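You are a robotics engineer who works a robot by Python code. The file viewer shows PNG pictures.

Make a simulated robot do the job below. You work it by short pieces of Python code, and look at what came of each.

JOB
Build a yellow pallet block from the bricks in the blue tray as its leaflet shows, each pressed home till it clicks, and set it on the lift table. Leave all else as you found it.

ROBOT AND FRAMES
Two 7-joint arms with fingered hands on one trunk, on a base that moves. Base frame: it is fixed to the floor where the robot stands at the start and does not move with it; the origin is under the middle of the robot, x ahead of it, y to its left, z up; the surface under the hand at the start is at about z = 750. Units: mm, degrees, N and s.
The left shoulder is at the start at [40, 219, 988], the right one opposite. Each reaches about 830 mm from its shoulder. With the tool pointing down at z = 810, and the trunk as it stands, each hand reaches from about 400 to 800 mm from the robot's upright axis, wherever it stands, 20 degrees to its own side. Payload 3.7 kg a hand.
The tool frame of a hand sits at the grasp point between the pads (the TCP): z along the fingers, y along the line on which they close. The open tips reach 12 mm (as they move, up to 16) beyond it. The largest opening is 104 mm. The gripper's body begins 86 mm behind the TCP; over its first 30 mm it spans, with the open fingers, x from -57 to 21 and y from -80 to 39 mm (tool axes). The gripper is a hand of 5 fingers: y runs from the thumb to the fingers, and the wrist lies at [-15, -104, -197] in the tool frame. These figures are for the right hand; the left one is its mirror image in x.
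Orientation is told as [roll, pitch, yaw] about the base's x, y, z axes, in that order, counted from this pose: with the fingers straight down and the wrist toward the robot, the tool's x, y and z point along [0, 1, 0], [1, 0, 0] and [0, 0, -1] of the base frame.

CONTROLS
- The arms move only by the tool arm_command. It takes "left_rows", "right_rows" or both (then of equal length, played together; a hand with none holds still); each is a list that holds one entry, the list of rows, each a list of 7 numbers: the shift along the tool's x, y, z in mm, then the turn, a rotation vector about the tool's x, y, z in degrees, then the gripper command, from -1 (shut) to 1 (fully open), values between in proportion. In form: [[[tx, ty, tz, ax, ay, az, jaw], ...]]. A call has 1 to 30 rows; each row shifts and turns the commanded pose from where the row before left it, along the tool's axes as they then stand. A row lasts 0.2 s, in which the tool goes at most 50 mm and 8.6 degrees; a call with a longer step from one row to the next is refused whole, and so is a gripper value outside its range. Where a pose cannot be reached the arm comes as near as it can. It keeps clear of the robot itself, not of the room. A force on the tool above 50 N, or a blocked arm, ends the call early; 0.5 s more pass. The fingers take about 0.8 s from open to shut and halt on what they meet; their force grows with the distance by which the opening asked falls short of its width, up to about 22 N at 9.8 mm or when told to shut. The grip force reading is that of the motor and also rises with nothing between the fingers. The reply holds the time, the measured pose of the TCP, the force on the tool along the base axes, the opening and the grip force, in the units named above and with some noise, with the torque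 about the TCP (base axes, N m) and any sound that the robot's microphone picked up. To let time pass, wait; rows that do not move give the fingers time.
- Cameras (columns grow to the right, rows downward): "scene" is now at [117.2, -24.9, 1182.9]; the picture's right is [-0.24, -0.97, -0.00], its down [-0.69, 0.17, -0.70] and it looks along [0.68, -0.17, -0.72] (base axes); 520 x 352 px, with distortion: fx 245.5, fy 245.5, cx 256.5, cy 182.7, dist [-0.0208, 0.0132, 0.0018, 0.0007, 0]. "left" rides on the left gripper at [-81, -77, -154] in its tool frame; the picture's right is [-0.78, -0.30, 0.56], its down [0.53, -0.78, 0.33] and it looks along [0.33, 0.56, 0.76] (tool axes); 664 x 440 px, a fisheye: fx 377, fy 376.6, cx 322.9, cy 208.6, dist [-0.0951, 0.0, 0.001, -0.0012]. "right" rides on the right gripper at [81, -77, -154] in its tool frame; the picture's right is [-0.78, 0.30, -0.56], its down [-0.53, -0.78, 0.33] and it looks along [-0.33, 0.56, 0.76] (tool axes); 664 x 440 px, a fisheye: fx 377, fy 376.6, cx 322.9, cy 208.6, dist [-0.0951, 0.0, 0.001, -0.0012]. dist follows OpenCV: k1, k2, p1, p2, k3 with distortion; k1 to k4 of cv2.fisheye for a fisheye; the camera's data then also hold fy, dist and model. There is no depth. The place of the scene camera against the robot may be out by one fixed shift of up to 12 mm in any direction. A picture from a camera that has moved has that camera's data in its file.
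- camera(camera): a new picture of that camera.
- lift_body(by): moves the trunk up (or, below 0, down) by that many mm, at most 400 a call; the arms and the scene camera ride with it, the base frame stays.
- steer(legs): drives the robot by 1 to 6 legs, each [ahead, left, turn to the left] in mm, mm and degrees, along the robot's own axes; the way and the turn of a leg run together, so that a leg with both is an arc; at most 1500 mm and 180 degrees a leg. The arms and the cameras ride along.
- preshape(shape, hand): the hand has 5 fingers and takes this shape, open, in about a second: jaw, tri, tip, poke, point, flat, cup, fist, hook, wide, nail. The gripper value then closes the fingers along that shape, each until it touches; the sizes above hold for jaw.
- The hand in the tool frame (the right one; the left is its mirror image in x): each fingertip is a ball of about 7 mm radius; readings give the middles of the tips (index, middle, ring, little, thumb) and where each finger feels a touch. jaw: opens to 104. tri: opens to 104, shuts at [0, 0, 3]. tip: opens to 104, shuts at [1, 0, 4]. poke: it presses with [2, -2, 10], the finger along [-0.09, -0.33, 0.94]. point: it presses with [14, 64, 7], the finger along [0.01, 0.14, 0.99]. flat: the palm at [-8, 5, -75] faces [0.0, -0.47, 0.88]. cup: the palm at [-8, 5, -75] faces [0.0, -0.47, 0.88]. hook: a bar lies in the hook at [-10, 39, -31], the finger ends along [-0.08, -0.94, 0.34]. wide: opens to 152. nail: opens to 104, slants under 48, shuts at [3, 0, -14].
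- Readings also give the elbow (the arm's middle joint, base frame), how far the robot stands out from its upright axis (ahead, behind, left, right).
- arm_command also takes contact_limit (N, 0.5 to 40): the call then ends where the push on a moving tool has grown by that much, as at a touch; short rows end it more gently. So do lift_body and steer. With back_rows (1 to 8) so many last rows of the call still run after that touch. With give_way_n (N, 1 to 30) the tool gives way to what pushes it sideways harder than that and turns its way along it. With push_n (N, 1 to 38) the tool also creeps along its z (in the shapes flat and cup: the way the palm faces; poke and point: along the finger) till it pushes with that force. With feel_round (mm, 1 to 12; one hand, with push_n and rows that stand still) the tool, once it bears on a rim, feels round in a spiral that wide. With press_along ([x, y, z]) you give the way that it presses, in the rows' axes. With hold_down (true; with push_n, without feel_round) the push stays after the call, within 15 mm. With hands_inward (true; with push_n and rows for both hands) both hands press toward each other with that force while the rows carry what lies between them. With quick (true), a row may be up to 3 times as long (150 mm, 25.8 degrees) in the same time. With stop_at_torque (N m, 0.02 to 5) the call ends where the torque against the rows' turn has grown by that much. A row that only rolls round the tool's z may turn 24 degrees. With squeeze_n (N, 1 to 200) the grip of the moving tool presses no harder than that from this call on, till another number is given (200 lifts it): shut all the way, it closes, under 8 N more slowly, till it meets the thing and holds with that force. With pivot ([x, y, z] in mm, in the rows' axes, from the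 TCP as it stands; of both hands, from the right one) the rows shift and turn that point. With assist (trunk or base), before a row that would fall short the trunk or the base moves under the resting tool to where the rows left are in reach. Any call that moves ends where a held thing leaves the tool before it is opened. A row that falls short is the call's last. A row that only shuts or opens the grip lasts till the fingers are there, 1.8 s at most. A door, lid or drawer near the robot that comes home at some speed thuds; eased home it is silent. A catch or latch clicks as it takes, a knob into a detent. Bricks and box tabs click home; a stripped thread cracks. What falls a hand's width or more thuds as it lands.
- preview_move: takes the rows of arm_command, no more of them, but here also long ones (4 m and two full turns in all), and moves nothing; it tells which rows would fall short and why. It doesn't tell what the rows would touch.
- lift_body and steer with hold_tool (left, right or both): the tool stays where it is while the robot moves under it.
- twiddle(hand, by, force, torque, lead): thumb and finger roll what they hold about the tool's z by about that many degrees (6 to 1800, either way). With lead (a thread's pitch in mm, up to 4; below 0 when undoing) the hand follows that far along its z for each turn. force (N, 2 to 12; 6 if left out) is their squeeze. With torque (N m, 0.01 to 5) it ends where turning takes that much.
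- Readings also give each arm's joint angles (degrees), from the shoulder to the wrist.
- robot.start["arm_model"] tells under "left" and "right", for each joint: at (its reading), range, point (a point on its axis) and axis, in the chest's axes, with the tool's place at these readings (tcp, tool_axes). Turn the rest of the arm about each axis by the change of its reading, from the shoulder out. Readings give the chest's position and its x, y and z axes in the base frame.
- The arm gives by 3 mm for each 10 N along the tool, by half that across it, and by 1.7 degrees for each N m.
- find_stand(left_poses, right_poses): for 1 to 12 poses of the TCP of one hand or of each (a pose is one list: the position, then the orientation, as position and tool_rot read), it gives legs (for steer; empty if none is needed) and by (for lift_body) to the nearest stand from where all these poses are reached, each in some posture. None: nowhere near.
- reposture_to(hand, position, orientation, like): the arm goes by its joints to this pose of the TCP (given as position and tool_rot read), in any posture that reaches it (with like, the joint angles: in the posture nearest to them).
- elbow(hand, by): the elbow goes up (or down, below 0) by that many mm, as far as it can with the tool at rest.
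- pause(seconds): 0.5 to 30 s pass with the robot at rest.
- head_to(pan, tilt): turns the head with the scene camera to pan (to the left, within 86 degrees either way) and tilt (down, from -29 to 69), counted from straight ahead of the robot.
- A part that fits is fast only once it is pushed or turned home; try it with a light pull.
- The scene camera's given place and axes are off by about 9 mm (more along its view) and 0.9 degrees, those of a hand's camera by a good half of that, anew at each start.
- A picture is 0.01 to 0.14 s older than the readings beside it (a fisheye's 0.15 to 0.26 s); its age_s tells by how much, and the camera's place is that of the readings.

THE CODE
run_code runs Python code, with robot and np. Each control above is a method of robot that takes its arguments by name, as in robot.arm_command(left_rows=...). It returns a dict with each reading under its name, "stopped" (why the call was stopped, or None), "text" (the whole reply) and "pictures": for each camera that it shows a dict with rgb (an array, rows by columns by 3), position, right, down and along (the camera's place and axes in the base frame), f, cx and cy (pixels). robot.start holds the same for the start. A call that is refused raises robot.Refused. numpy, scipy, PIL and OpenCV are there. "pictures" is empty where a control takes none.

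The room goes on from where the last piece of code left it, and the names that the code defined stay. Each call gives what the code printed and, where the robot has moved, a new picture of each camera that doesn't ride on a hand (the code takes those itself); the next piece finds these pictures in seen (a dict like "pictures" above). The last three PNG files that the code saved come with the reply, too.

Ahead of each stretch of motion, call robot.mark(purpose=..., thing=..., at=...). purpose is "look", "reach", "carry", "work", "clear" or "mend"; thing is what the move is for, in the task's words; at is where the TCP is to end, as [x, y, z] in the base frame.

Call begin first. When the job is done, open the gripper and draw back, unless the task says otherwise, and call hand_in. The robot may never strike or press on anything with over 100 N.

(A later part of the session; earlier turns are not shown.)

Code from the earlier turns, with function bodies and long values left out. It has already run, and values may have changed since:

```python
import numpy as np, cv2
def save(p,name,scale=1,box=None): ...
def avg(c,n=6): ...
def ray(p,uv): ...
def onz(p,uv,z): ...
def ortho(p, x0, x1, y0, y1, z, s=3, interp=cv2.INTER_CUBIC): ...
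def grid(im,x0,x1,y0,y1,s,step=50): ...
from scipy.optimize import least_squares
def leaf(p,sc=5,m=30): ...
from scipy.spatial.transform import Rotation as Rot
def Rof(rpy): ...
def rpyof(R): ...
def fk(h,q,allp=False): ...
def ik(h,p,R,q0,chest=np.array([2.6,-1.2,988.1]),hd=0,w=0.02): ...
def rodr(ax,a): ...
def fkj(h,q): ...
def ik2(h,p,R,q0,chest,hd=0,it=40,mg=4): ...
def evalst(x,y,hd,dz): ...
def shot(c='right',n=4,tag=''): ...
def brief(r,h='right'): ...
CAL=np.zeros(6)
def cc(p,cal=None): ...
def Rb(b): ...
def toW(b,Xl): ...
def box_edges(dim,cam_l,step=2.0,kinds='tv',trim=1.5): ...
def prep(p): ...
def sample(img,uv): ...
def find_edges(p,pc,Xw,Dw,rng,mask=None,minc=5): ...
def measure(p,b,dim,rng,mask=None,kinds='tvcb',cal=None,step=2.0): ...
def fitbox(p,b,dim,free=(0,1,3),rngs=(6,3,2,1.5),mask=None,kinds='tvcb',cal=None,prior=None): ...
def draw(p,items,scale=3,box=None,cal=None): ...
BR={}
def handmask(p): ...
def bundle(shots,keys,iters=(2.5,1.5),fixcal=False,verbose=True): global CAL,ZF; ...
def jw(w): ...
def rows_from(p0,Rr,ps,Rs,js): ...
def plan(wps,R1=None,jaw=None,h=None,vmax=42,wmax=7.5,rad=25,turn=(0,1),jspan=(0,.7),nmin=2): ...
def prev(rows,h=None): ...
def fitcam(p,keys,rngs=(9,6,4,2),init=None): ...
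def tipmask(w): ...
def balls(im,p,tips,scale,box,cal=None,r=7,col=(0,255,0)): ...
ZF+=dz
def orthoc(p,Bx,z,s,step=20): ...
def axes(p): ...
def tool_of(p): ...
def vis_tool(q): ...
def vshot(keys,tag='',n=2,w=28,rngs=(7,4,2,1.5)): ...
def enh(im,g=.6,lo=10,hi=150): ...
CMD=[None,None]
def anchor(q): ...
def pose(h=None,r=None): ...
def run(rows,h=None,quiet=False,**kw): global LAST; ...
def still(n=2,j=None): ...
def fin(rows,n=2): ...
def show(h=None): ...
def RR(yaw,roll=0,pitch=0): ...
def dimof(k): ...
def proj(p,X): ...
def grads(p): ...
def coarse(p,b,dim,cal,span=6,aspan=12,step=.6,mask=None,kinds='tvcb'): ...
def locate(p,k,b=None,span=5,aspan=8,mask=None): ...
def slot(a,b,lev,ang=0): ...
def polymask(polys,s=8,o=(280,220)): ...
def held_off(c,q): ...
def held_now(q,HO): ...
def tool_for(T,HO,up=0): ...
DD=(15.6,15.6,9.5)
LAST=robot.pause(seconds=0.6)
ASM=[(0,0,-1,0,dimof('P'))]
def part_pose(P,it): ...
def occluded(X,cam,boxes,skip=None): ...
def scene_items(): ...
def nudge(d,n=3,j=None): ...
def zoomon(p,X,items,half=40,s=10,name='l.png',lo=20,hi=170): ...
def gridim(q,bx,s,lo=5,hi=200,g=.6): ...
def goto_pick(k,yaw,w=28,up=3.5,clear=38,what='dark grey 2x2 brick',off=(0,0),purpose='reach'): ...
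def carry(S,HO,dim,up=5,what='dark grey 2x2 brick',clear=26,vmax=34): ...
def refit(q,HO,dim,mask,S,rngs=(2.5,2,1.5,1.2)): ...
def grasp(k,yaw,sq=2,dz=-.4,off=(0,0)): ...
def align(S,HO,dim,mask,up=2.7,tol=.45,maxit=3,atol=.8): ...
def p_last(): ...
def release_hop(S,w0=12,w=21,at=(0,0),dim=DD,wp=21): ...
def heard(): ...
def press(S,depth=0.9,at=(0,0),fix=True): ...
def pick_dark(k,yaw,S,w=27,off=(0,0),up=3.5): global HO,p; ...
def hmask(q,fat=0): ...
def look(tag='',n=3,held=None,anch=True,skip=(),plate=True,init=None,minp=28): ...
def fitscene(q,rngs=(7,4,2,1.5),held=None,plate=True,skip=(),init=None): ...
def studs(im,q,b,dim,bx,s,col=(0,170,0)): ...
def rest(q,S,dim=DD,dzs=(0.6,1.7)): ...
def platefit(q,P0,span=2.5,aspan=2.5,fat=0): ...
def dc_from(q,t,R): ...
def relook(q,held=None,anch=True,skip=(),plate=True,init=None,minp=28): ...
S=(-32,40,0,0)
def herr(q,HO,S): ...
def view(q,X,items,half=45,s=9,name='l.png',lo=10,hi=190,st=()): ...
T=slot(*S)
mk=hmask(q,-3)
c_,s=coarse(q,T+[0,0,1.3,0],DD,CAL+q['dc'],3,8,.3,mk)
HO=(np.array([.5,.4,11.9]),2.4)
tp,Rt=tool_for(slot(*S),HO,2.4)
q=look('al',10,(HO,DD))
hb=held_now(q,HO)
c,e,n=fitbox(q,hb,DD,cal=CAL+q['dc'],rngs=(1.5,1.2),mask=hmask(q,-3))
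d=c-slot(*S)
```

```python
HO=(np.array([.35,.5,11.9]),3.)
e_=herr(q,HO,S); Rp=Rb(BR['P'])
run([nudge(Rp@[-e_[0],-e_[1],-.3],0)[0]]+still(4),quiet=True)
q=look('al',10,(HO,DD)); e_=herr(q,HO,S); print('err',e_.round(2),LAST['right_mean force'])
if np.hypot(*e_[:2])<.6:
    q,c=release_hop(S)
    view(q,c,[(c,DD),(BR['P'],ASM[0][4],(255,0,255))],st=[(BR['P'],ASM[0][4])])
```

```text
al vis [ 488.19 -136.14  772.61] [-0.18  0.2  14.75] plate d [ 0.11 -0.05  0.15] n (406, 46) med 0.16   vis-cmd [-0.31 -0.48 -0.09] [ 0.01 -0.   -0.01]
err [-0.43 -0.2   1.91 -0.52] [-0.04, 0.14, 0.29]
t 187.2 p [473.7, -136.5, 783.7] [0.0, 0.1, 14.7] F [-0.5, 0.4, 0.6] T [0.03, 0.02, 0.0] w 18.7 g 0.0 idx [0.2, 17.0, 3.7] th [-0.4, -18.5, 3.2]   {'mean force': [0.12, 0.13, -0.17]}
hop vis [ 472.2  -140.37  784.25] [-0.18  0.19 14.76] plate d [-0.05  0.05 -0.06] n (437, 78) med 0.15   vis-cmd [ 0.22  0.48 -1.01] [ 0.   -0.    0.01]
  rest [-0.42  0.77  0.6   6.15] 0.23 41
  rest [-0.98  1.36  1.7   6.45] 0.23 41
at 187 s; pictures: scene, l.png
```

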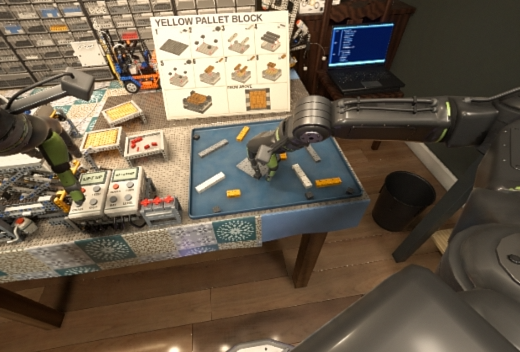

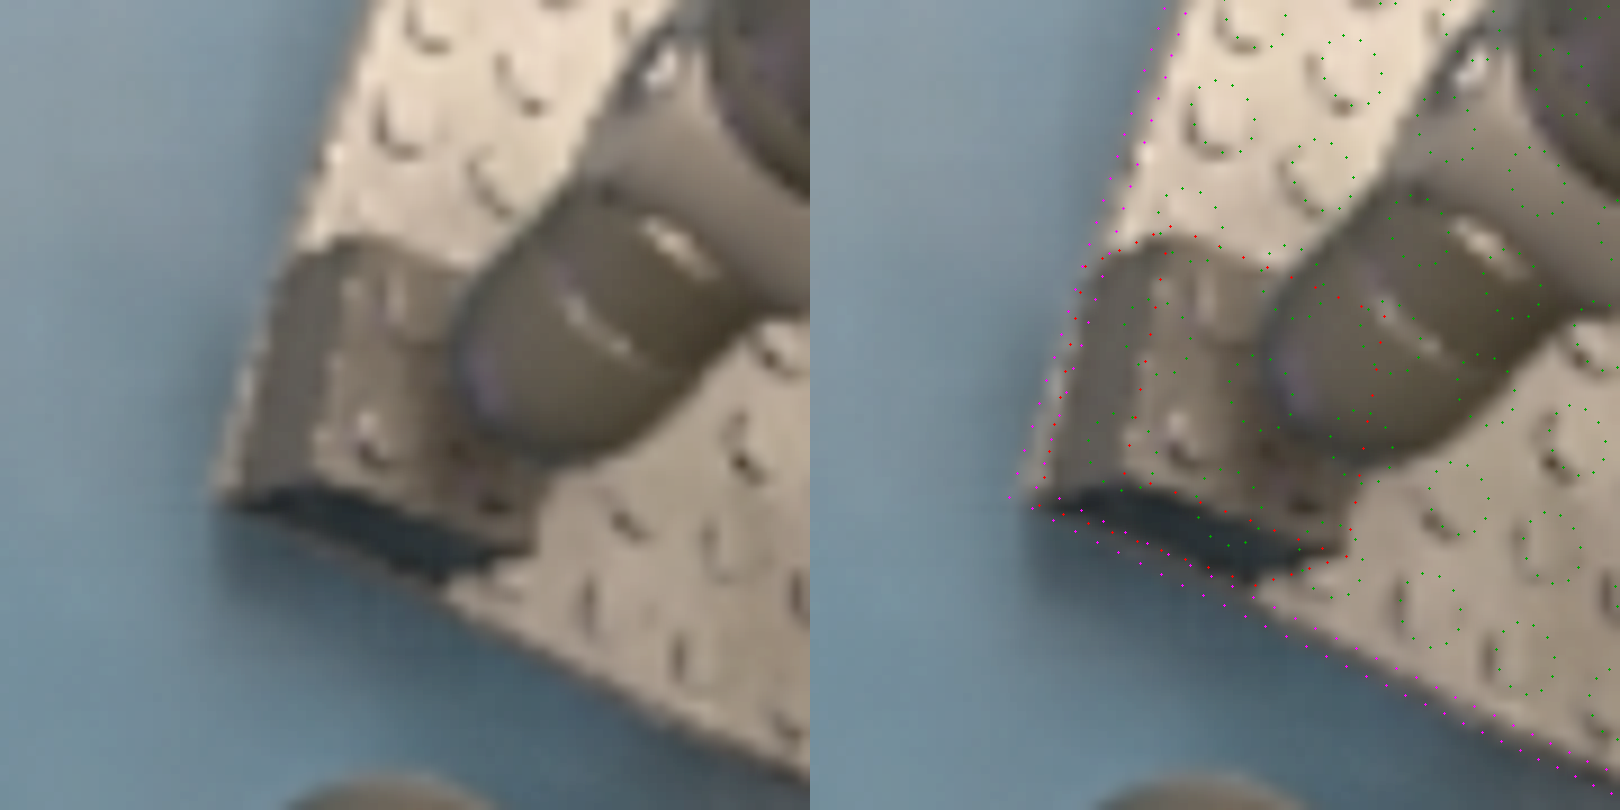

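```python
q=look('chk',20,anch=False)
T=slot(*S); mk=hmask(q,-3)
for z0 in (.8,1.7):
    c,e,n=fitbox(q,np.r_[c[:2],T[2]+z0,c[3],0,0],DD,free=(0,1,2,3,4,5),cal=CAL+q['dc'],rngs=(1.5,1.2,1.0),mask=mk,prior=np.array([0,0,.15,0,.01,.01])); d=c[:4]-T; d[:3]=Rb(T).T@d[:3]; print(d.round(2),c[4:].round(1),round(e,2),n)
u=proj(cc(q,CAL+q['dc']),c[:3]+[0,0,5]).round().astype(int); bx=(u[0]-32,u[1]-32,u[0]+32,u[1]+32)
a=enh(draw(q,[(T+[0,0,1.1,0],DD,(255,255,0))],12,bx,CAL+q['dc']),.7,10,190); b_=enh(draw(q,[(c,DD),(BR['P'],ASM[0][4],(255,0,255))],12,bx,CAL+q['dc']),.7,10,190)
save(np.concatenate([a,b_],1),'l.png')
```

```text
chk vis [ 472.2  -140.36  784.24] [-0.19  0.19 14.75] plate d [-0.01 -0.    0.  ] n (438, 78) med 0.15 
[-0.42  0.72  1.12  6.01] [-2.5 -1.2] 0.11 41
[-0.51  0.8   1.28  6.1 ] [-2.6 -1.2] 0.12 41
at 187 s; pictures: l.png
```

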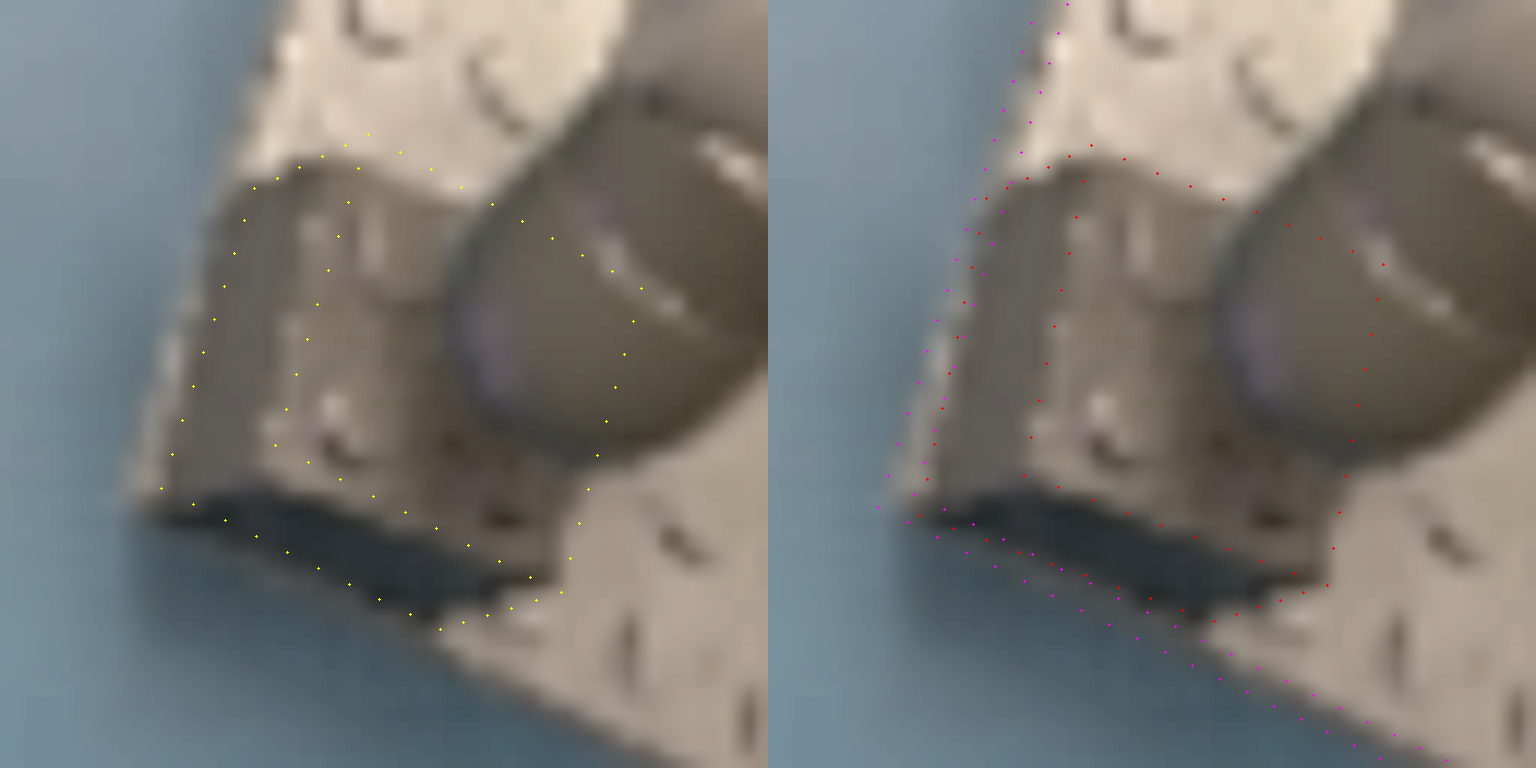

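```python
robot.mark(purpose='work',thing='dark grey 2x2 brick',at=[472,-140,778])
Rp=Rb(BR['P'])
run([nudge([0,0,-1.8],0)[0],nudge(Rp@[.1,-.4,-1.4],0)[0],nudge(Rp@[0,-.3,-1.2],0)[0]]+still(3))
q=look('chk',12,anch=False); T=slot(*S)
def fit6(q,c,dim,S,z0=1.,fat=-3):
    T=slot(*S)
    c,e,n=fitbox(q,np.r_[c[:2],T[2]+z0,c[3],0,0],dim,free=(0,1,2,3,4,5),cal=CAL+q['dc'],rngs=(2,1.5,1.2,1.0),mask=hmask(q,fat),prior=np.array([0,0,.15,0,.01,.01])); d=c[:4]-T; d[:3]=Rb(BR['P']).T@d[:3]; print('fit6',d.round(2),c[4:].round(1),round(e,2),n); return c
c=fit6(q,c,DD,S)
view(q,c,[(c,DD),(BR['P'],ASM[0][4],(255,0,255))],32,12)
```

```text
t 188.5 p [472.5, -136.6, 780.1] [0.0, 0.2, 14.7] F [0.2, 1.2, -0.2] T [0.0, -0.03, 0.02] w 18.9 g 0.1 idx [0.2, 17.0, 3.7] th [-0.4, -18.5, 3.2]   {'mean force': [0.11, -0.04, 0.02]}
chk vis [ 472.92 -140.59  780.36] [-0.21  0.21 14.74] plate d [-0.01  0.01  0.04] n (429, 75) med 0.14 
fit6 [-0.46  0.88  0.45  1.06] [5.4 2. ] 0.27 26
at 189 s; pictures: scene, l.png
```

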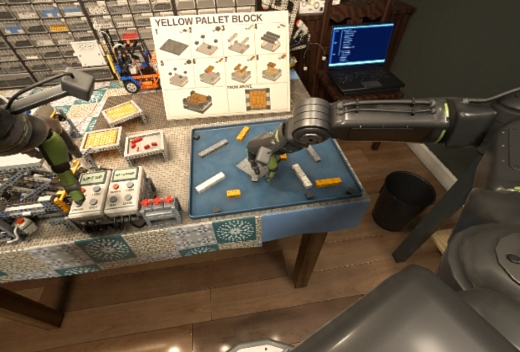

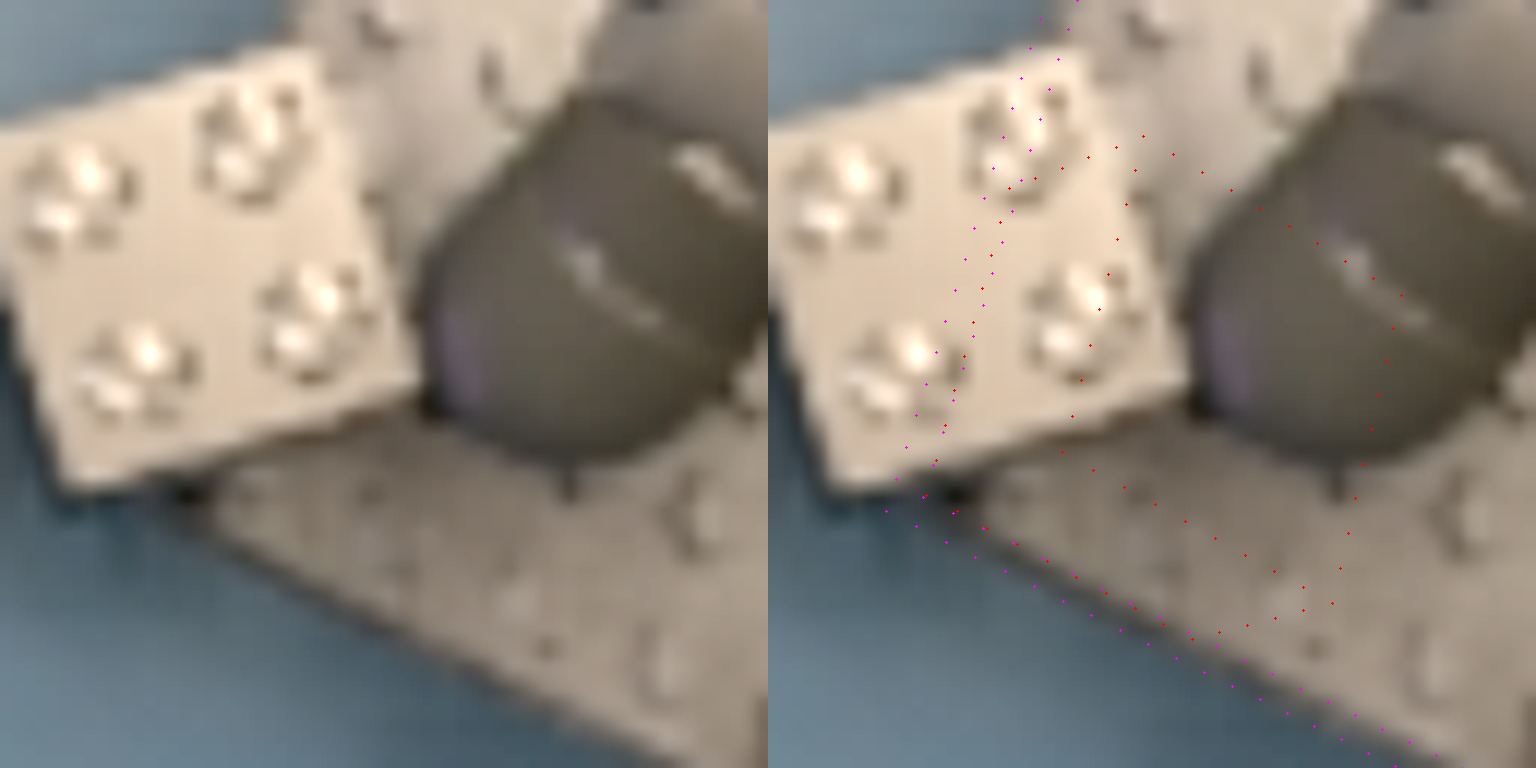

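```python
def tipproj(q,v):
    t,R=vis_tool(q); return proj(cc(q,CAL+q['dc']),t+R@np.array(v,float))
print(CAL)
print(tipproj(q,[.2,17,3.7]),tipproj(q,[-.4,-18.5,3.2]),tipproj(q,[-2,17,3.7]),tipproj(q,[0,19,3.7]),tipproj(q,[0,17,1.7]))
bx=(290,220,400,360); s=9
im=np.ascontiguousarray(enh(draw(q,[],s,bx),.7,10,220).astype(np.uint8))
t,R=vis_tool(q); pc=cc(q,CAL+q['dc'])
def ring(im,q,v,r,bx,s,col=(255,0,0)):
    t,R=vis_tool(q); pc=cc(q,CAL+q['dc']); C=t+R@np.array(v,float); d=C-pc['position']; d/=np.linalg.norm(d); e1=np.cross(d,[0,0,1.]); e1/=np.linalg.norm(e1); e2=np.cross(d,e1)
    th=np.linspace(0,2*np.pi,50); U=proj(pc,C+r*(np.outer(np.cos(th),e1)+np.outer(np.sin(th),e2)))
    for u in (U+.5-np.array(bx[:2]))*s-.5: cv2.circle(im,(int(round(u[0])),int(round(u[1]))),2,col,-1)
ring(im,q,q['ft'][0],7,bx,s); ring(im,q,q['ft'][4],7.8,bx,s)
save(im,'l.png'); save(draw(q,scene_items(),2,None,CAL+q['dc']),'r.png')
```

```text
[ 0.13416443 -0.10604552  0.11462348 -2.63646597  1.5219827  11.18875954]
[340.10994662 258.2115595 ] [320.66088465 321.72177927] [343.39952225 260.28067129] [341.48530666 255.09684111] [342.76503671 257.46850562]
at 189 s; pictures: l.png, r.png
```

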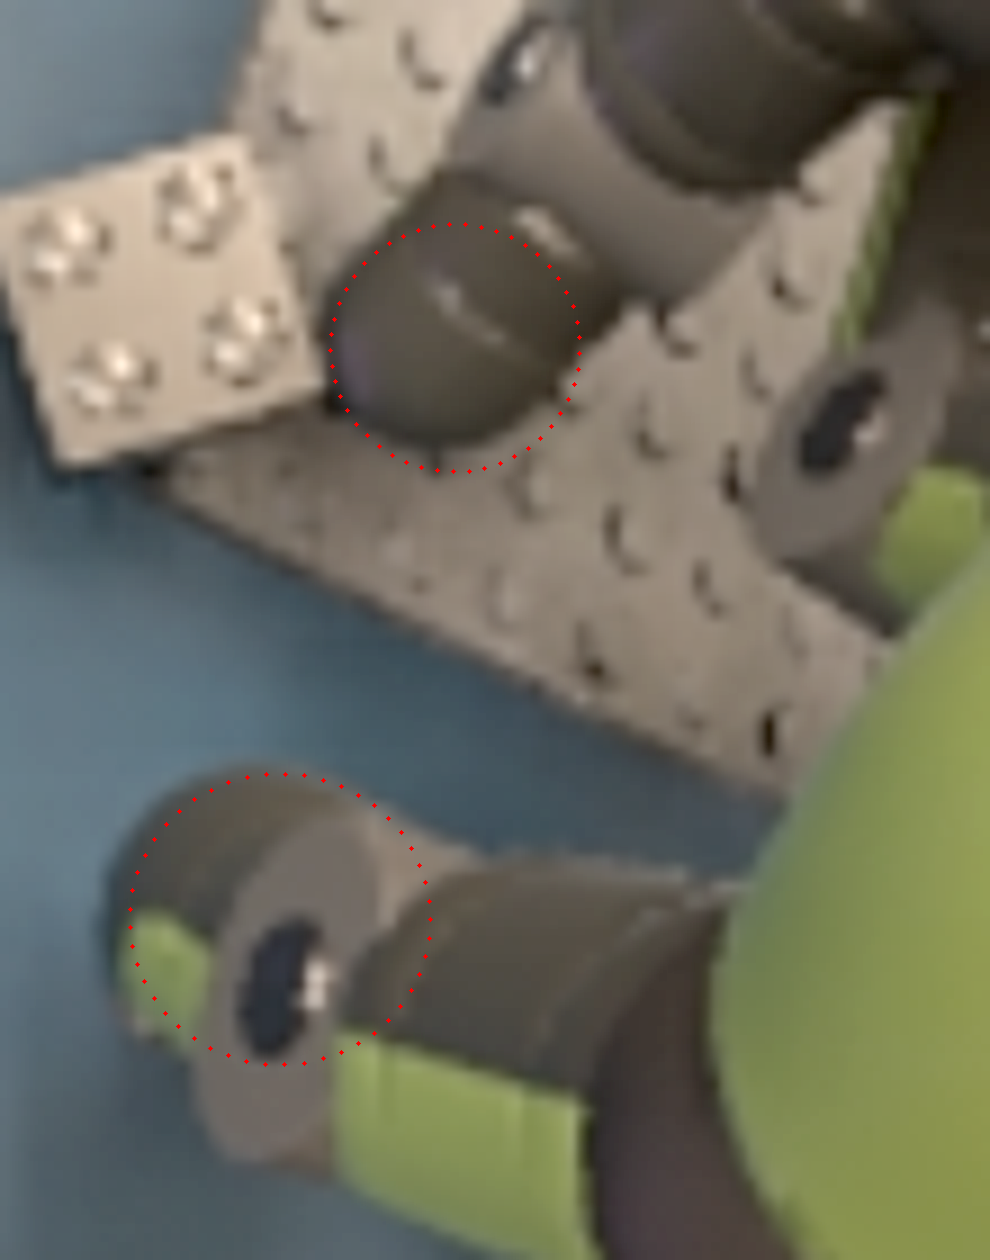

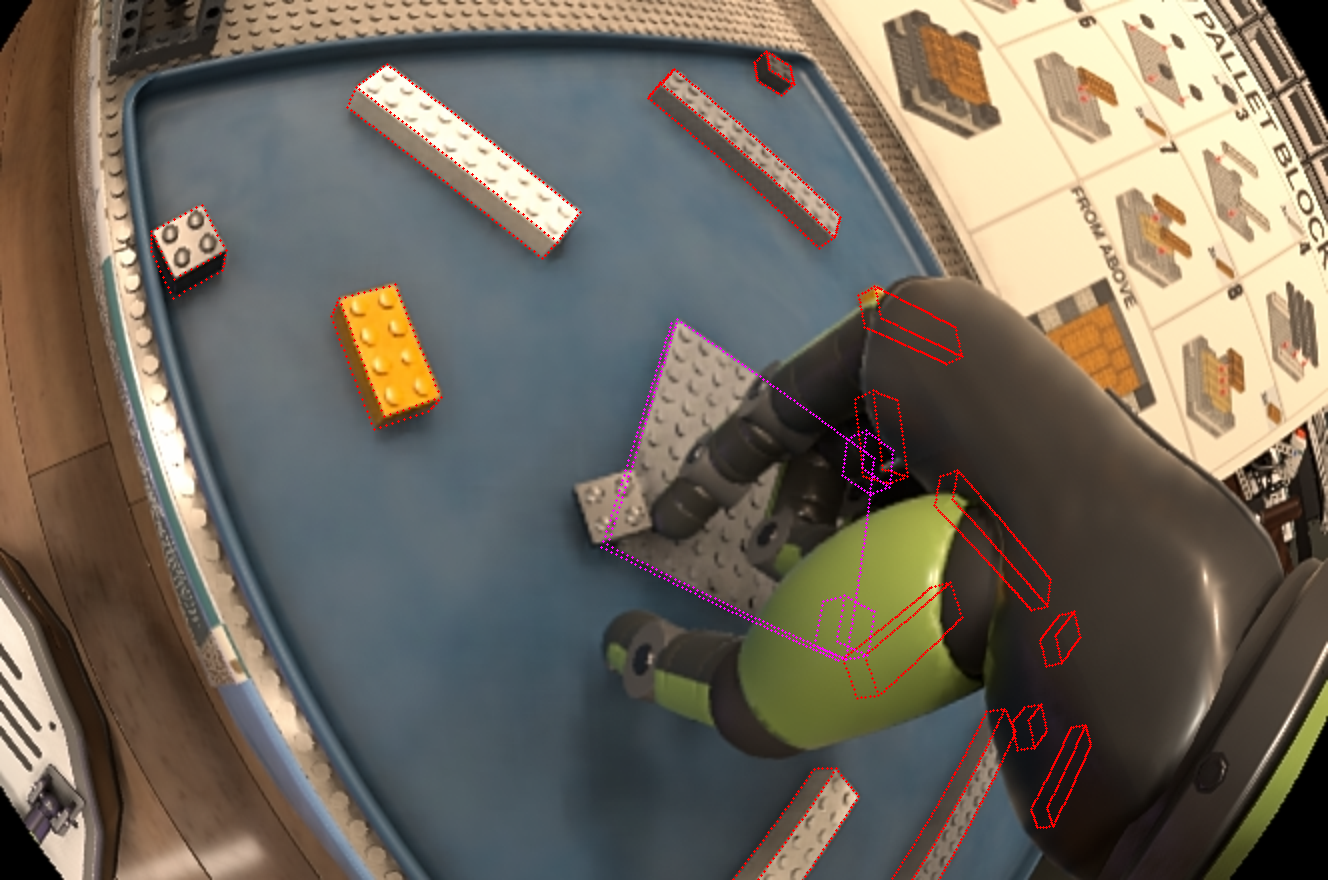

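```python
IDX=np.array([-.1,17.7,12.1])
cal=CAL+q['dc']; pc=cc(q,cal)
# corner guesses of top face
U=np.array([(290+x/9,220+y/9) for x,y in [(235,133),(322,388),(60,470),(-15,205)]])
def f(v):
    X=toW(v,np.array([[7.8,-7.8,9.5],[-7.8,-7.8,9.5],[-7.8,7.8,9.5],[7.8,7.8,9.5]]))
    B=toW(v,np.array([[7.8,-7.8,0],[-7.8,-7.8,0],[-7.8,7.8,0],[7.8,7.8,0]]))
    return np.r_[(proj(pc,X)-U).ravel(),(B[:,2].min()-ZF)*1.]
for r0 in (-20,0):
  for p0 in (-15,15):
    s_=least_squares(f,[486,-122,758.5,55,r0,p0]); print(s_.x.round(1),round(s_.cost,2))
s_=least_squares(f,[486,-122,758.5,55,-20,-15])
c,e,n=fitbox(q,s_.x,DD,free=(0,1,2,3,4,5),cal=cal,rngs=(1.5,1.2),mask=hmask(q,-3),prior=np.array([0,0,.5,0,.1,.1])); print(c.round(2),e,n,'in plate',(Rb(BR['P']).T@(c[:3]-BR['P'][:3])).round(2))
print('up in plate',(Rb(BR['P']).T@Rb(c)[:,2]).round(2))
print('bottom corners in plate',((toW(c,np.array([[7.8,-7.8,0],[-7.8,-7.8,0],[-7.8,7.8,0],[7.8,7.8,0]]))-BR['P'][:3])@Rb(BR['P'])).round(1))
view(q,c,[(c,DD),(BR['P'],ASM[0][4],(255,0,255))],40,10,hi=230)
s2=avg('scene',8); save(s2,'r.png',10,(215,140,295,200))
```

```text
[ 486.2 -124.9  758.3   57.5  -20.7   -0.2] 0.32
[ 486.2 -124.9  758.3   57.5  -20.7   -0.2] 0.32
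[ 486.2 -124.9  758.3   57.5  -20.7   -0.2] 0.32
[ 486.2 -124.9  758.3   57.5  -20.7   -0.2] 0.32
[ 486.91 -124.58  758.61   58.99  -24.37   -2.15] 0.11875441843384676 42 in plate [-30.49  50.81   3.01]
up in plate [-0.3   0.29  0.91]
bottom corners in plate [[-20.   50.4   6.5]
 [-31.9  40.3   5.9]
 [-40.9  51.2  -0.5]
 [-29.1  61.4   0.1]]
at 189 s; pictures: l.png, r.png
```

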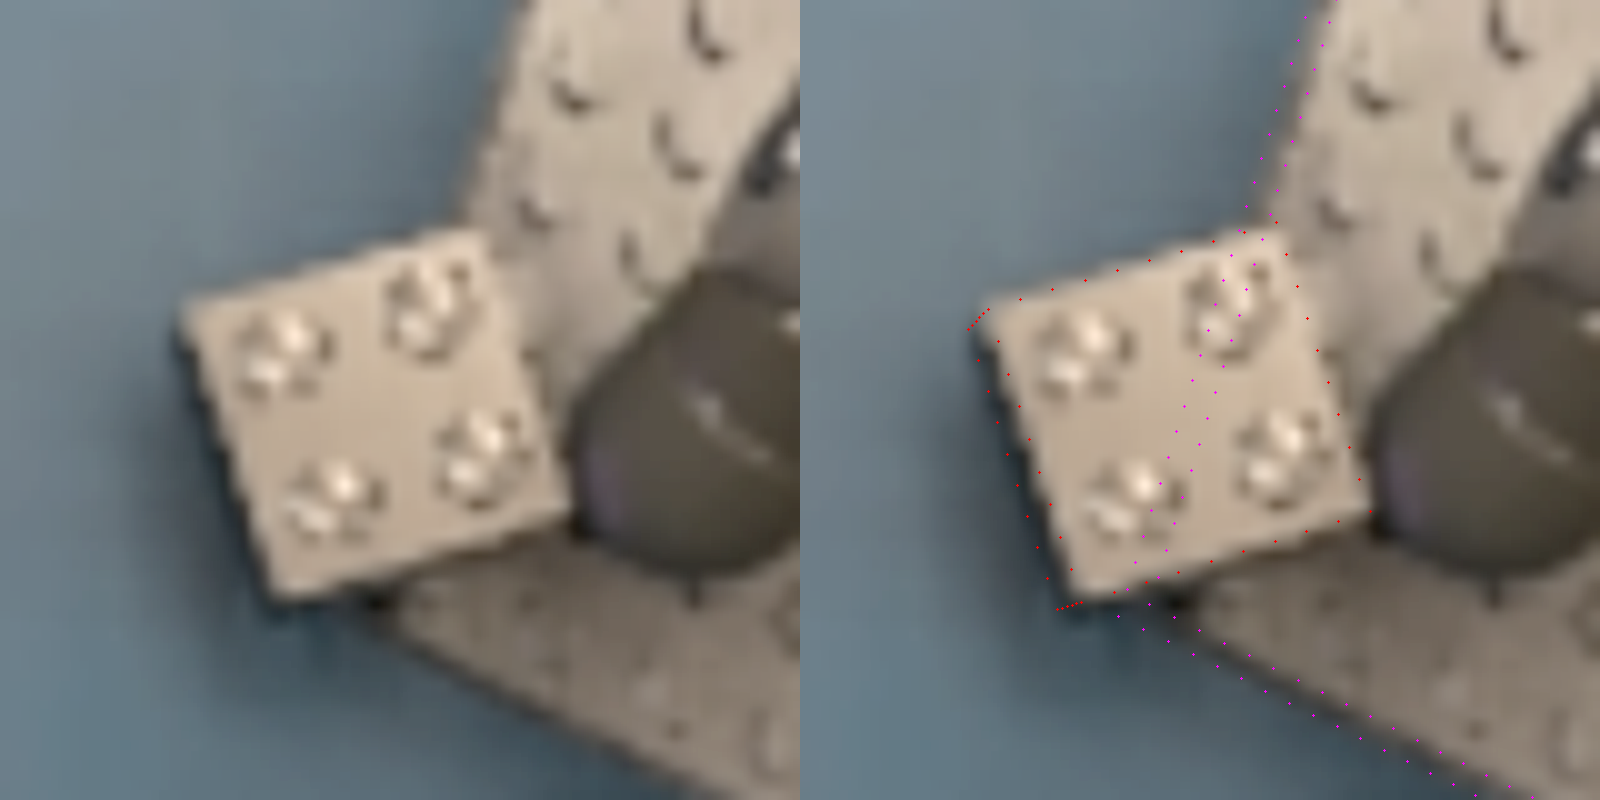

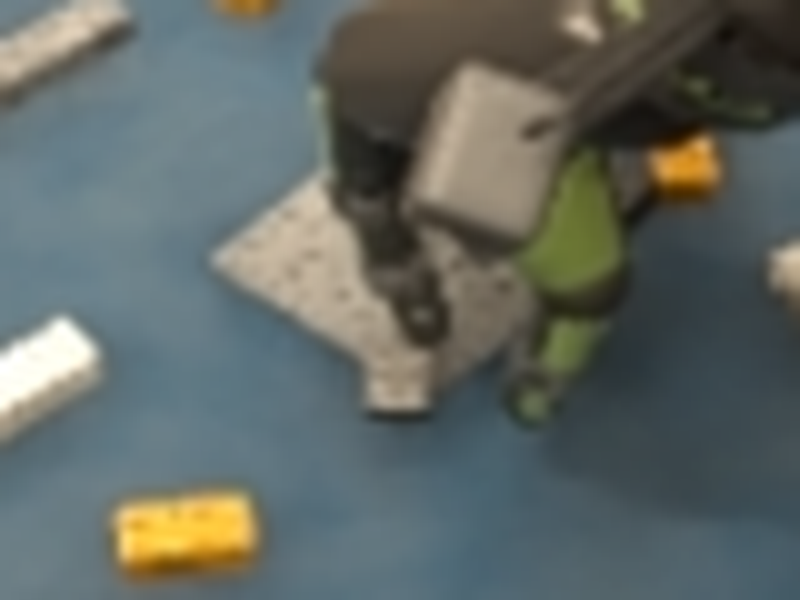

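```python
anchor(q); cb=c.copy()
R=RR(58,-22,-3)
M=toW(cb,np.array([0,.5,8.0])); tp=M-R@np.array([.3,0,3.6]); print(tp)
robot.mark(purpose='mend',thing='dark grey 2x2 brick',at=[round(x) for x in tp])
c0=CMD[0].copy(); up=-R[:,2]
rows=fin(plan([c0+[0,0,17],tp+up*22,tp+up*5.5],R,jw(28),rad=5,turn=(.12,.8),jspan=(.3,.7),wmax=8.5,vmax=10),4)
print(len(rows)); t=prev(rows)
if t.startswith('every'):
    run(rows)
    q=look('over',8)
    c,e,n=fitbox(q,cb,DD,free=(0,1,2,3,4,5),cal=CAL+q['dc'],rngs=(3,2,1.5,1.2),mask=hmask(q,-3),prior=np.array([0,0,.2,0,.01,.02])); print(c.round(2),e,n,'in plate',(Rb(BR['P']).T@(c[:3]-BR['P'][:3])).round(2),held_off(c,q))
    view(q,c,[(c,DD),(BR['P'],ASM[0][4],(255,0,255))],50,7,hi=220)
```

```text
vis-cmd [0.41 0.41 0.51] [-0.03  0.02 -0.01]
[ 482.54632485 -122.45393618  769.12808226]
14
preview: every row is in reach
right fingertips at the last pose, as now bent (base frame): [[491.0, -103.0, 771.0], [469.0, -118.0, 821.0], [477.0, -127.0, 834.0], [483.0, -133.0, 845.0], [472.0, -134.0, 770.0]]
t 191.4 p [480.3, -117.7, 773.6] [-22.1, -3.0, 58.1] F [0.0, -0.2, 0.2] T [0.02, -0.01, 0.01] w 25.8 g 0.0 idx [0.1, 20.8, 3.9] th [-0.1, -22.2, 3.0]   {'mean force': [-0.09, -0.09, 0.07]}
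over vis [ 481.   -121.1   775.59] [-22.13  -2.82  58.07] plate d [-0.17 -0.11  0.1 ] n (220, 114) med 0.21   vis-cmd [0.34 0.49 1.36] [-0.22 -0.02  0.07]
[ 485.48 -125.43  759.27   53.73  -26.93    3.14] 0.15197063326762175 43 in plate [-31.82  50.55   3.67] (array([ 0.47285774, -2.10967783, 17.32588092]), np.float64(-4.3464776338599975))
at 191 s; pictures: scene, l.png
```

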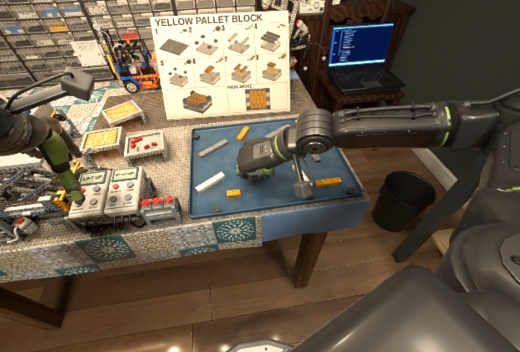

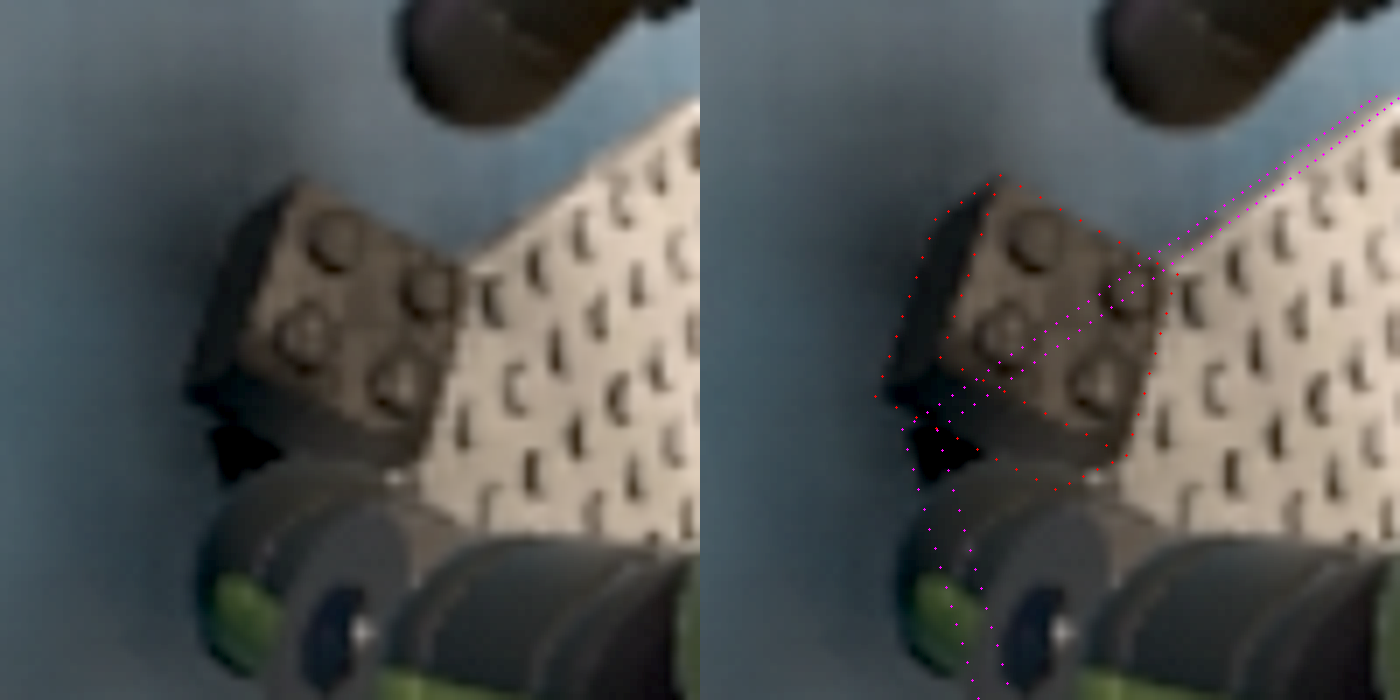

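```python
cb=c.copy()
R=RR(52.5,-26,1); M=toW(cb,np.array([0,.3,8.0])); tp=M-R@np.array([.3,-.3,3.6]); print(tp)
for i,y in ((0,10),(4,-10)): print('tip',(Rb(BR['P']).T@(tp+R@np.array([0,y,4])-BR['P'][:3])).round(1))
c0=CMD[0].copy()
run(fin(plan([tp-R[:,2]*3,tp],R,vmax=2.5,wmax=3,rad=1,turn=(0,.6)),3))
q=look('low',8,anch=False)
c,e,n=fitbox(q,cb,DD,free=(0,1,3),cal=CAL+q['dc'],rngs=(2,1.5,1.2),mask=hmask(q,-3)); ho=held_off(c,q); print(c.round(2),e,n,ho)
if abs(ho[0][0]-.1)<1.1 and abs(ho[0][1]+.3)<1.5 and ho[0][2]<12.1:
    run(still(4,-1),squeeze_n=2)
    q=look('g',8,anch=False)
    c,e,n=fitbox(q,cb,DD,free=(0,1,3),cal=CAL+q['dc'],rngs=(2,1.5,1.2),mask=hmask(q,-3)); print(c.round(2),e,n, held_off(c,q))
view(q,c,[(c,DD),(BR['P'],ASM[0][4],(255,0,255))],50,7,hi=200)
```

```text
[ 481.74947557 -121.738214    769.62233827]
tip [-25.   59.4  10.3]
tip [-41.5  48.1  10.6]
t 193.3 p [481.8, -118.1, 768.4] [-25.9, 0.7, 52.9] F [1.1, 0.8, 0.0] T [0.02, 0.02, -0.03] w 25.8 g 0.0 idx [0.1, 20.8, 3.9] th [-0.1, -22.2, 3.0]   {'mean force': [0.13, 0.07, 0.13]}
low vis [ 481.47 -121.42  769.73] [-25.83   1.01  52.79] plate d [-0.06  0.13 -0.1 ] n (281, 112) med 0.23 
[ 485.53 -125.48  759.27   55.04  -26.93    3.14] 0.16181872673610267 46 (array([-0.55527889, -0.59386711, 11.90085251]), np.float64(2.2482547671616118))
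t 195.0 p [482.1, -117.7, 768.4] [-25.9, 0.7, 52.9] F [-0.2, -0.3, 0.4] T [-0.02, 0.01, -0.02] w 0.0 g 2.3 idx [1.1, 9.0, 5.1] th [-1.4, -11.1, 4.7]   {'mean force': [-0.15, 0.13, 0.62], 'touch': [[1.0, 6.5, 4.4], None, None, None, [-1.6, -8.8, 4.4]]}
g vis [ 481.37 -121.46  769.89] [-25.86   1.01  52.77] plate d [-0.17  0.22 -0.11] n (286, 122) med 0.25 
[ 485.03 -125.71  759.27   53.84  -26.93    3.14] 0.12868807206097577 12 (array([-0.30027988, -0.98339746, 11.96073972]), np.float64(1.0750858911278556))
at 195 s; pictures: scene, l.png
```

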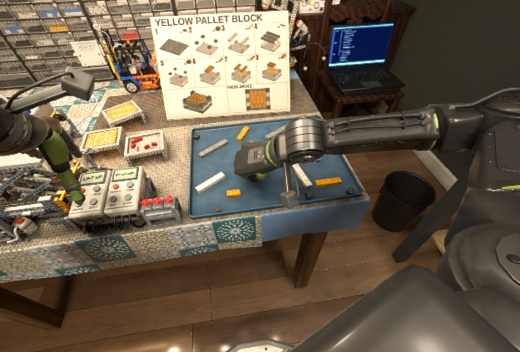

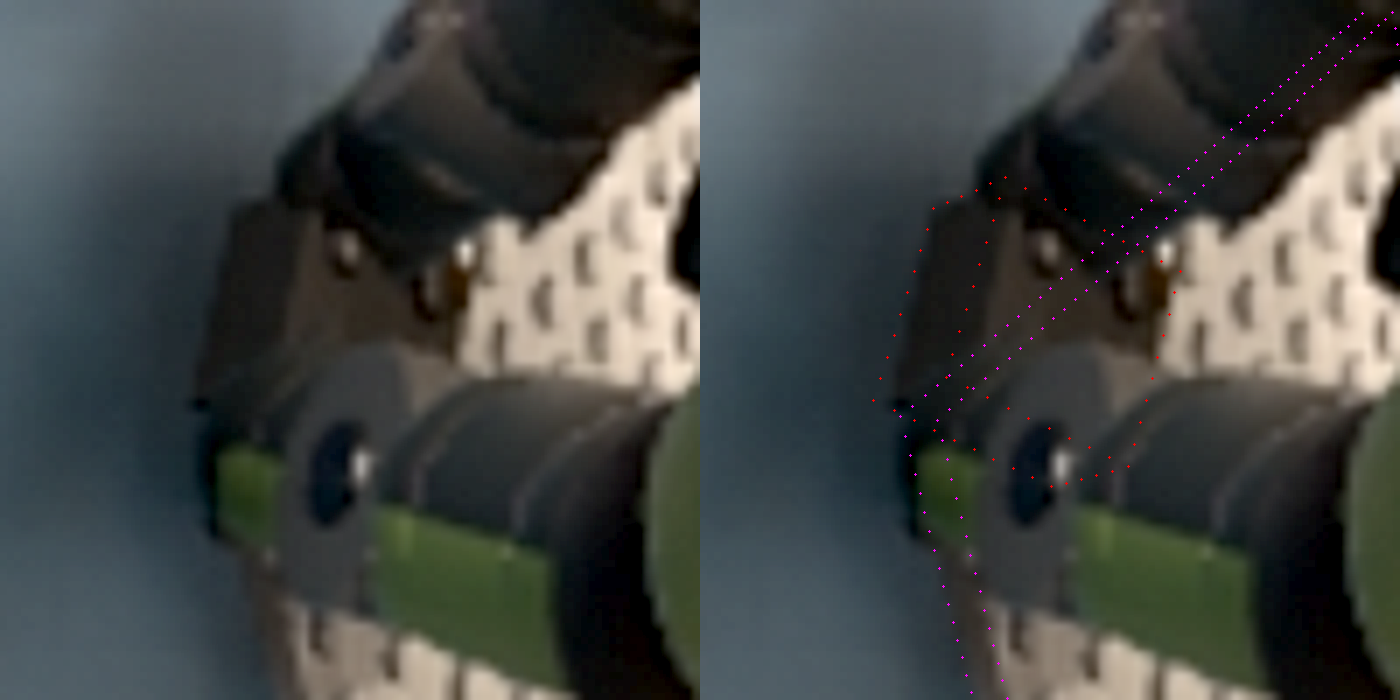

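```python
anchor(q)
HO=(np.array([-.6,-1.0,11.9]),5.)
S=(-32,40,0,90)
T=slot(*S); tp,Rt=tool_for(T,HO,5)
robot.mark(purpose='carry',thing='dark grey 2x2 brick',at=[round(x) for x in tool_for(T,HO,0)[0]])
c0=CMD[0].copy()
rows=fin(plan([c0+[0,0,16],tp+[0,0,6],tp],Rt,rad=4,turn=(.2,.88),vmax=6,wmax=7.5),4)
t=prev(rows); run(rows)
q=look('hover',12,(HO,DD))
def held6(q,HO,dim,span=2.4,aspan=8,fat=-3,pri=(.5,.03,.08)):
    hb=held_now(q,HO); mk=hmask(q,fat)
    c_,s=coarse(q,hb,dim,CAL+q['dc'],span,aspan,.3,mk)
    c,e,n=fitbox(q,np.r_[c_,0,0],dim,free=(0,1,2,3,4,5),cal=CAL+q['dc'],rngs=(2,1.5,1.2),mask=mk,prior=np.array([0,0,pri[0],0,pri[1],pri[2]])); h=held_off(c,q)
    print('held',h[0].round(2),round(h[1],1),'tilt',c[4:].round(1),'e %.2f n %d'%(e,n)); return c,h
c,h=held6(q,HO,DD)
view(q,c,[(c,DD),(BR['P'],ASM[0][4],(255,0,255))],40,10,st=[(BR['P'],ASM[0][4])])
```

```text
vis-cmd [-0.38  0.28  0.27] [0.07 0.12 0.27]
preview: every row is in reach
right fingertips at the last pose, as now bent (base frame): [[485.0, -122.0, 769.0], [496.0, -133.0, 825.0], [513.0, -131.0, 833.0], [525.0, -130.0, 838.0], [491.0, -141.0, 770.0]]
t 198.7 p [487.9, -129.4, 773.0] [-0.1, -0.2, 103.3] F [0.6, 1.0, -0.8] T [0.01, 0.0, 0.0] w 0.0 g 1.8 idx [1.1, 9.0, 5.1] th [-1.4, -11.1, 4.7]   {'mean force': [0.01, -0.26, 0.23], 'touch': [[1.3, 6.2, 4.2], None, None, None, [-0.9, -7.9, 4.4]]}
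hover vis [ 487.73 -133.31  774.19] [ -0.27  -0.12 103.18] plate d [ 0.47 -0.39  0.14] n (267, 87) med 0.17   vis-cmd [ 0.03  0.84 -1.51] [ 0.18 -0.24  0.04]
held [ 0.16 -0.9  11.91] 7.4 tilt [ 8.  -0.9] e 0.24 n 19
at 199 s; pictures: scene, l.png
```

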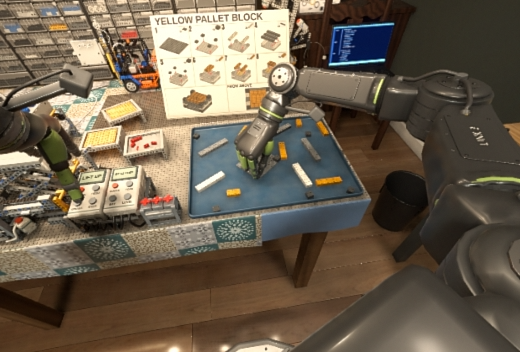

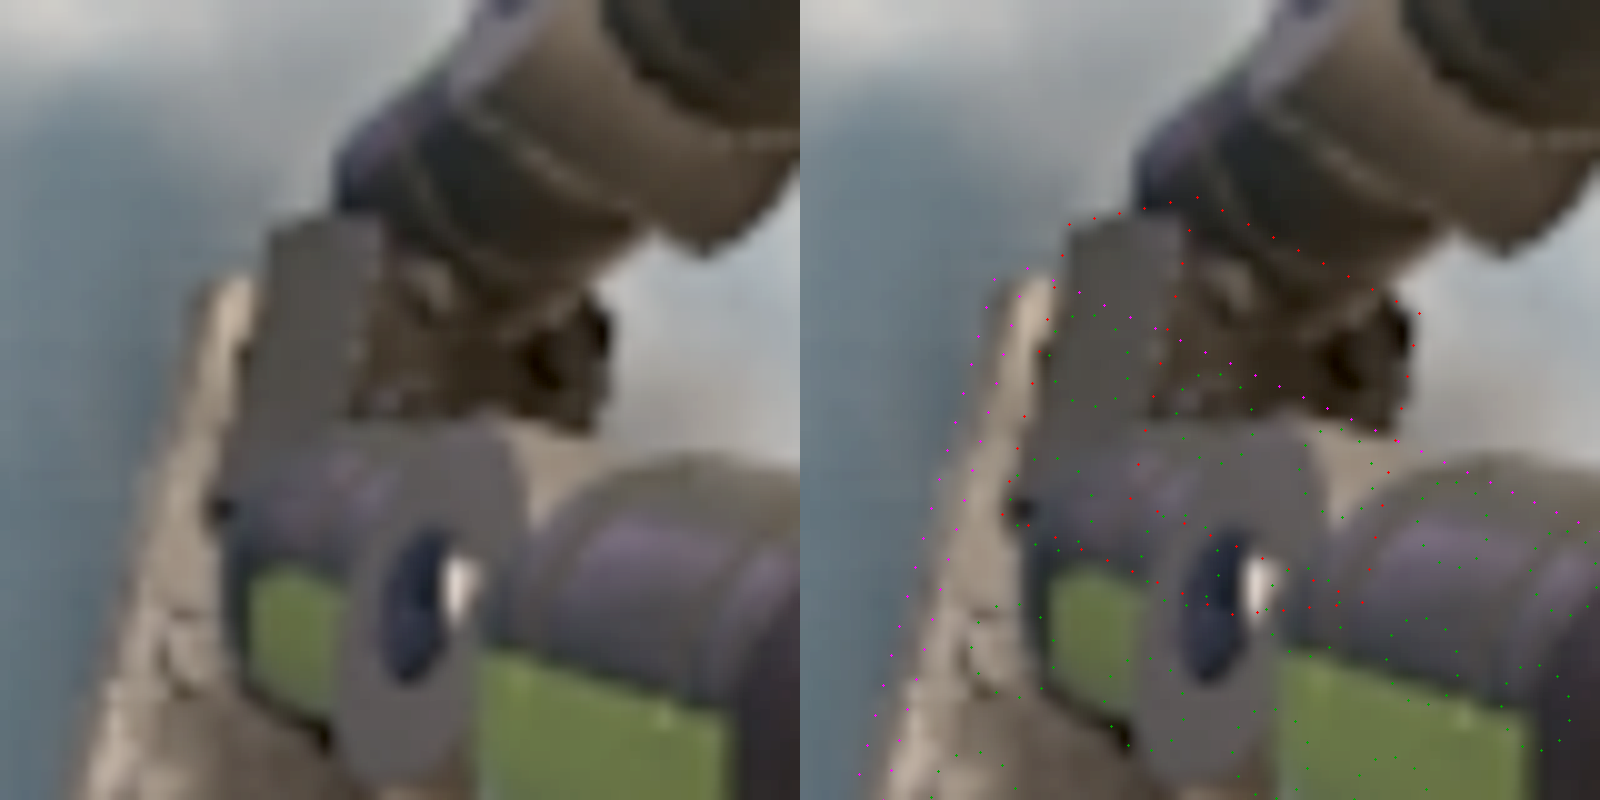

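```python
def hrel(c,q):
    t,R=vis_tool(q); return R.T@(c[:3]-t),R.T@Rb(c)
def hpose(q,G):
    t,R=vis_tool(q); Rw=R@G[1]; y,p_,r=Rot.from_matrix(Rw).as_euler('ZYX',degrees=True); return np.array([*(t+R@G[0]),y,r,p_])
def tfor(T,G,up=0):
    R=Rb(np.array(T[:4]))@G[1].T; return T[:3]+np.array([0,0,up])-R@G[0],R
def herr6(c,S):
    T=slot(*S); d=np.array(c,float).copy(); d[:4]-=T; d[:3]=Rb(BR['P']).T@d[:3]; d[3]=(d[3]+90)%180-90; return d
def refitG(q,G,dim,S,fat=-3,pri=(.5,.05,.1),span=0,rngs=(2,1.5,1.2),mask=None):
    hb=hpose(q,G); mk=hmask(q,fat) if mask is None else mask
    if span: hb,_=coarse(q,hb,dim,CAL+q['dc'],span,6 if dim[0]<20 else 3,.3,mk)
    c,e,n=fitbox(q,hb,dim,free=(0,1,2,3,4,5),cal=CAL+q['dc'],rngs=rngs,mask=mk,prior=np.array([.05,.05,pri[0],.01,pri[1],pri[2]])); G2=hrel(c,q)
    print('held',G2[0].round(2),'e %.2f n %d'%(e,n),'err',herr6(c,S).round(2)); return G2,c
def asHO(q,G):
    c=hpose(q,G); return held_off(c,q)
c[5]=0; c[3]-=1.5
G=hrel(c,q); G=(G[0]+[0,.9,0],G[1])
tp,Rt=tfor(slot(*S),G,3.2); print(rpyof(Rt))
rows=plan([tp],Rt,vmax=2,wmax=3.5,nmin=2)
rows[-1][6]=jw(4.5)
run(fin(rows,6))
q=look('al',12,(HO,DD))
G,c=refitG(q,G,DD,S,span=1.5)
view(q,c,[(c,DD),(BR['P'],ASM[0][4],(255,0,255))],40,10,st=[(BR['P'],ASM[0][4])])
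```

```text
[ -8.18931402  -0.93583301 102.46299199]
t 200.8 p [488.7, -131.1, 774.7] [-8.1, -1.0, 102.6] F [0.6, -0.4, 4.2] T [-0.02, -0.03, 0.0] w 4.3 g 0.1 idx [1.8, 10.4, 4.8] th [0.4, -10.7, 3.6]   {'mean force': [0.46, -0.09, 1.36]}
al vis [ 487.95 -135.22  775.9 ] [ -8.33  -0.9  102.36] plate d [-0.   -0.16 -0.05] n (289, 83) med 0.21   vis-cmd [0.5  0.8  2.09] [-0.   -0.15 -0.1 ]
held [ 3.64 -3.02 11.61] e 0.28 n 14 err [-3.01 -1.93  5.04  0.32  3.63  1.98]
at 201 s; pictures: scene, l.png
```

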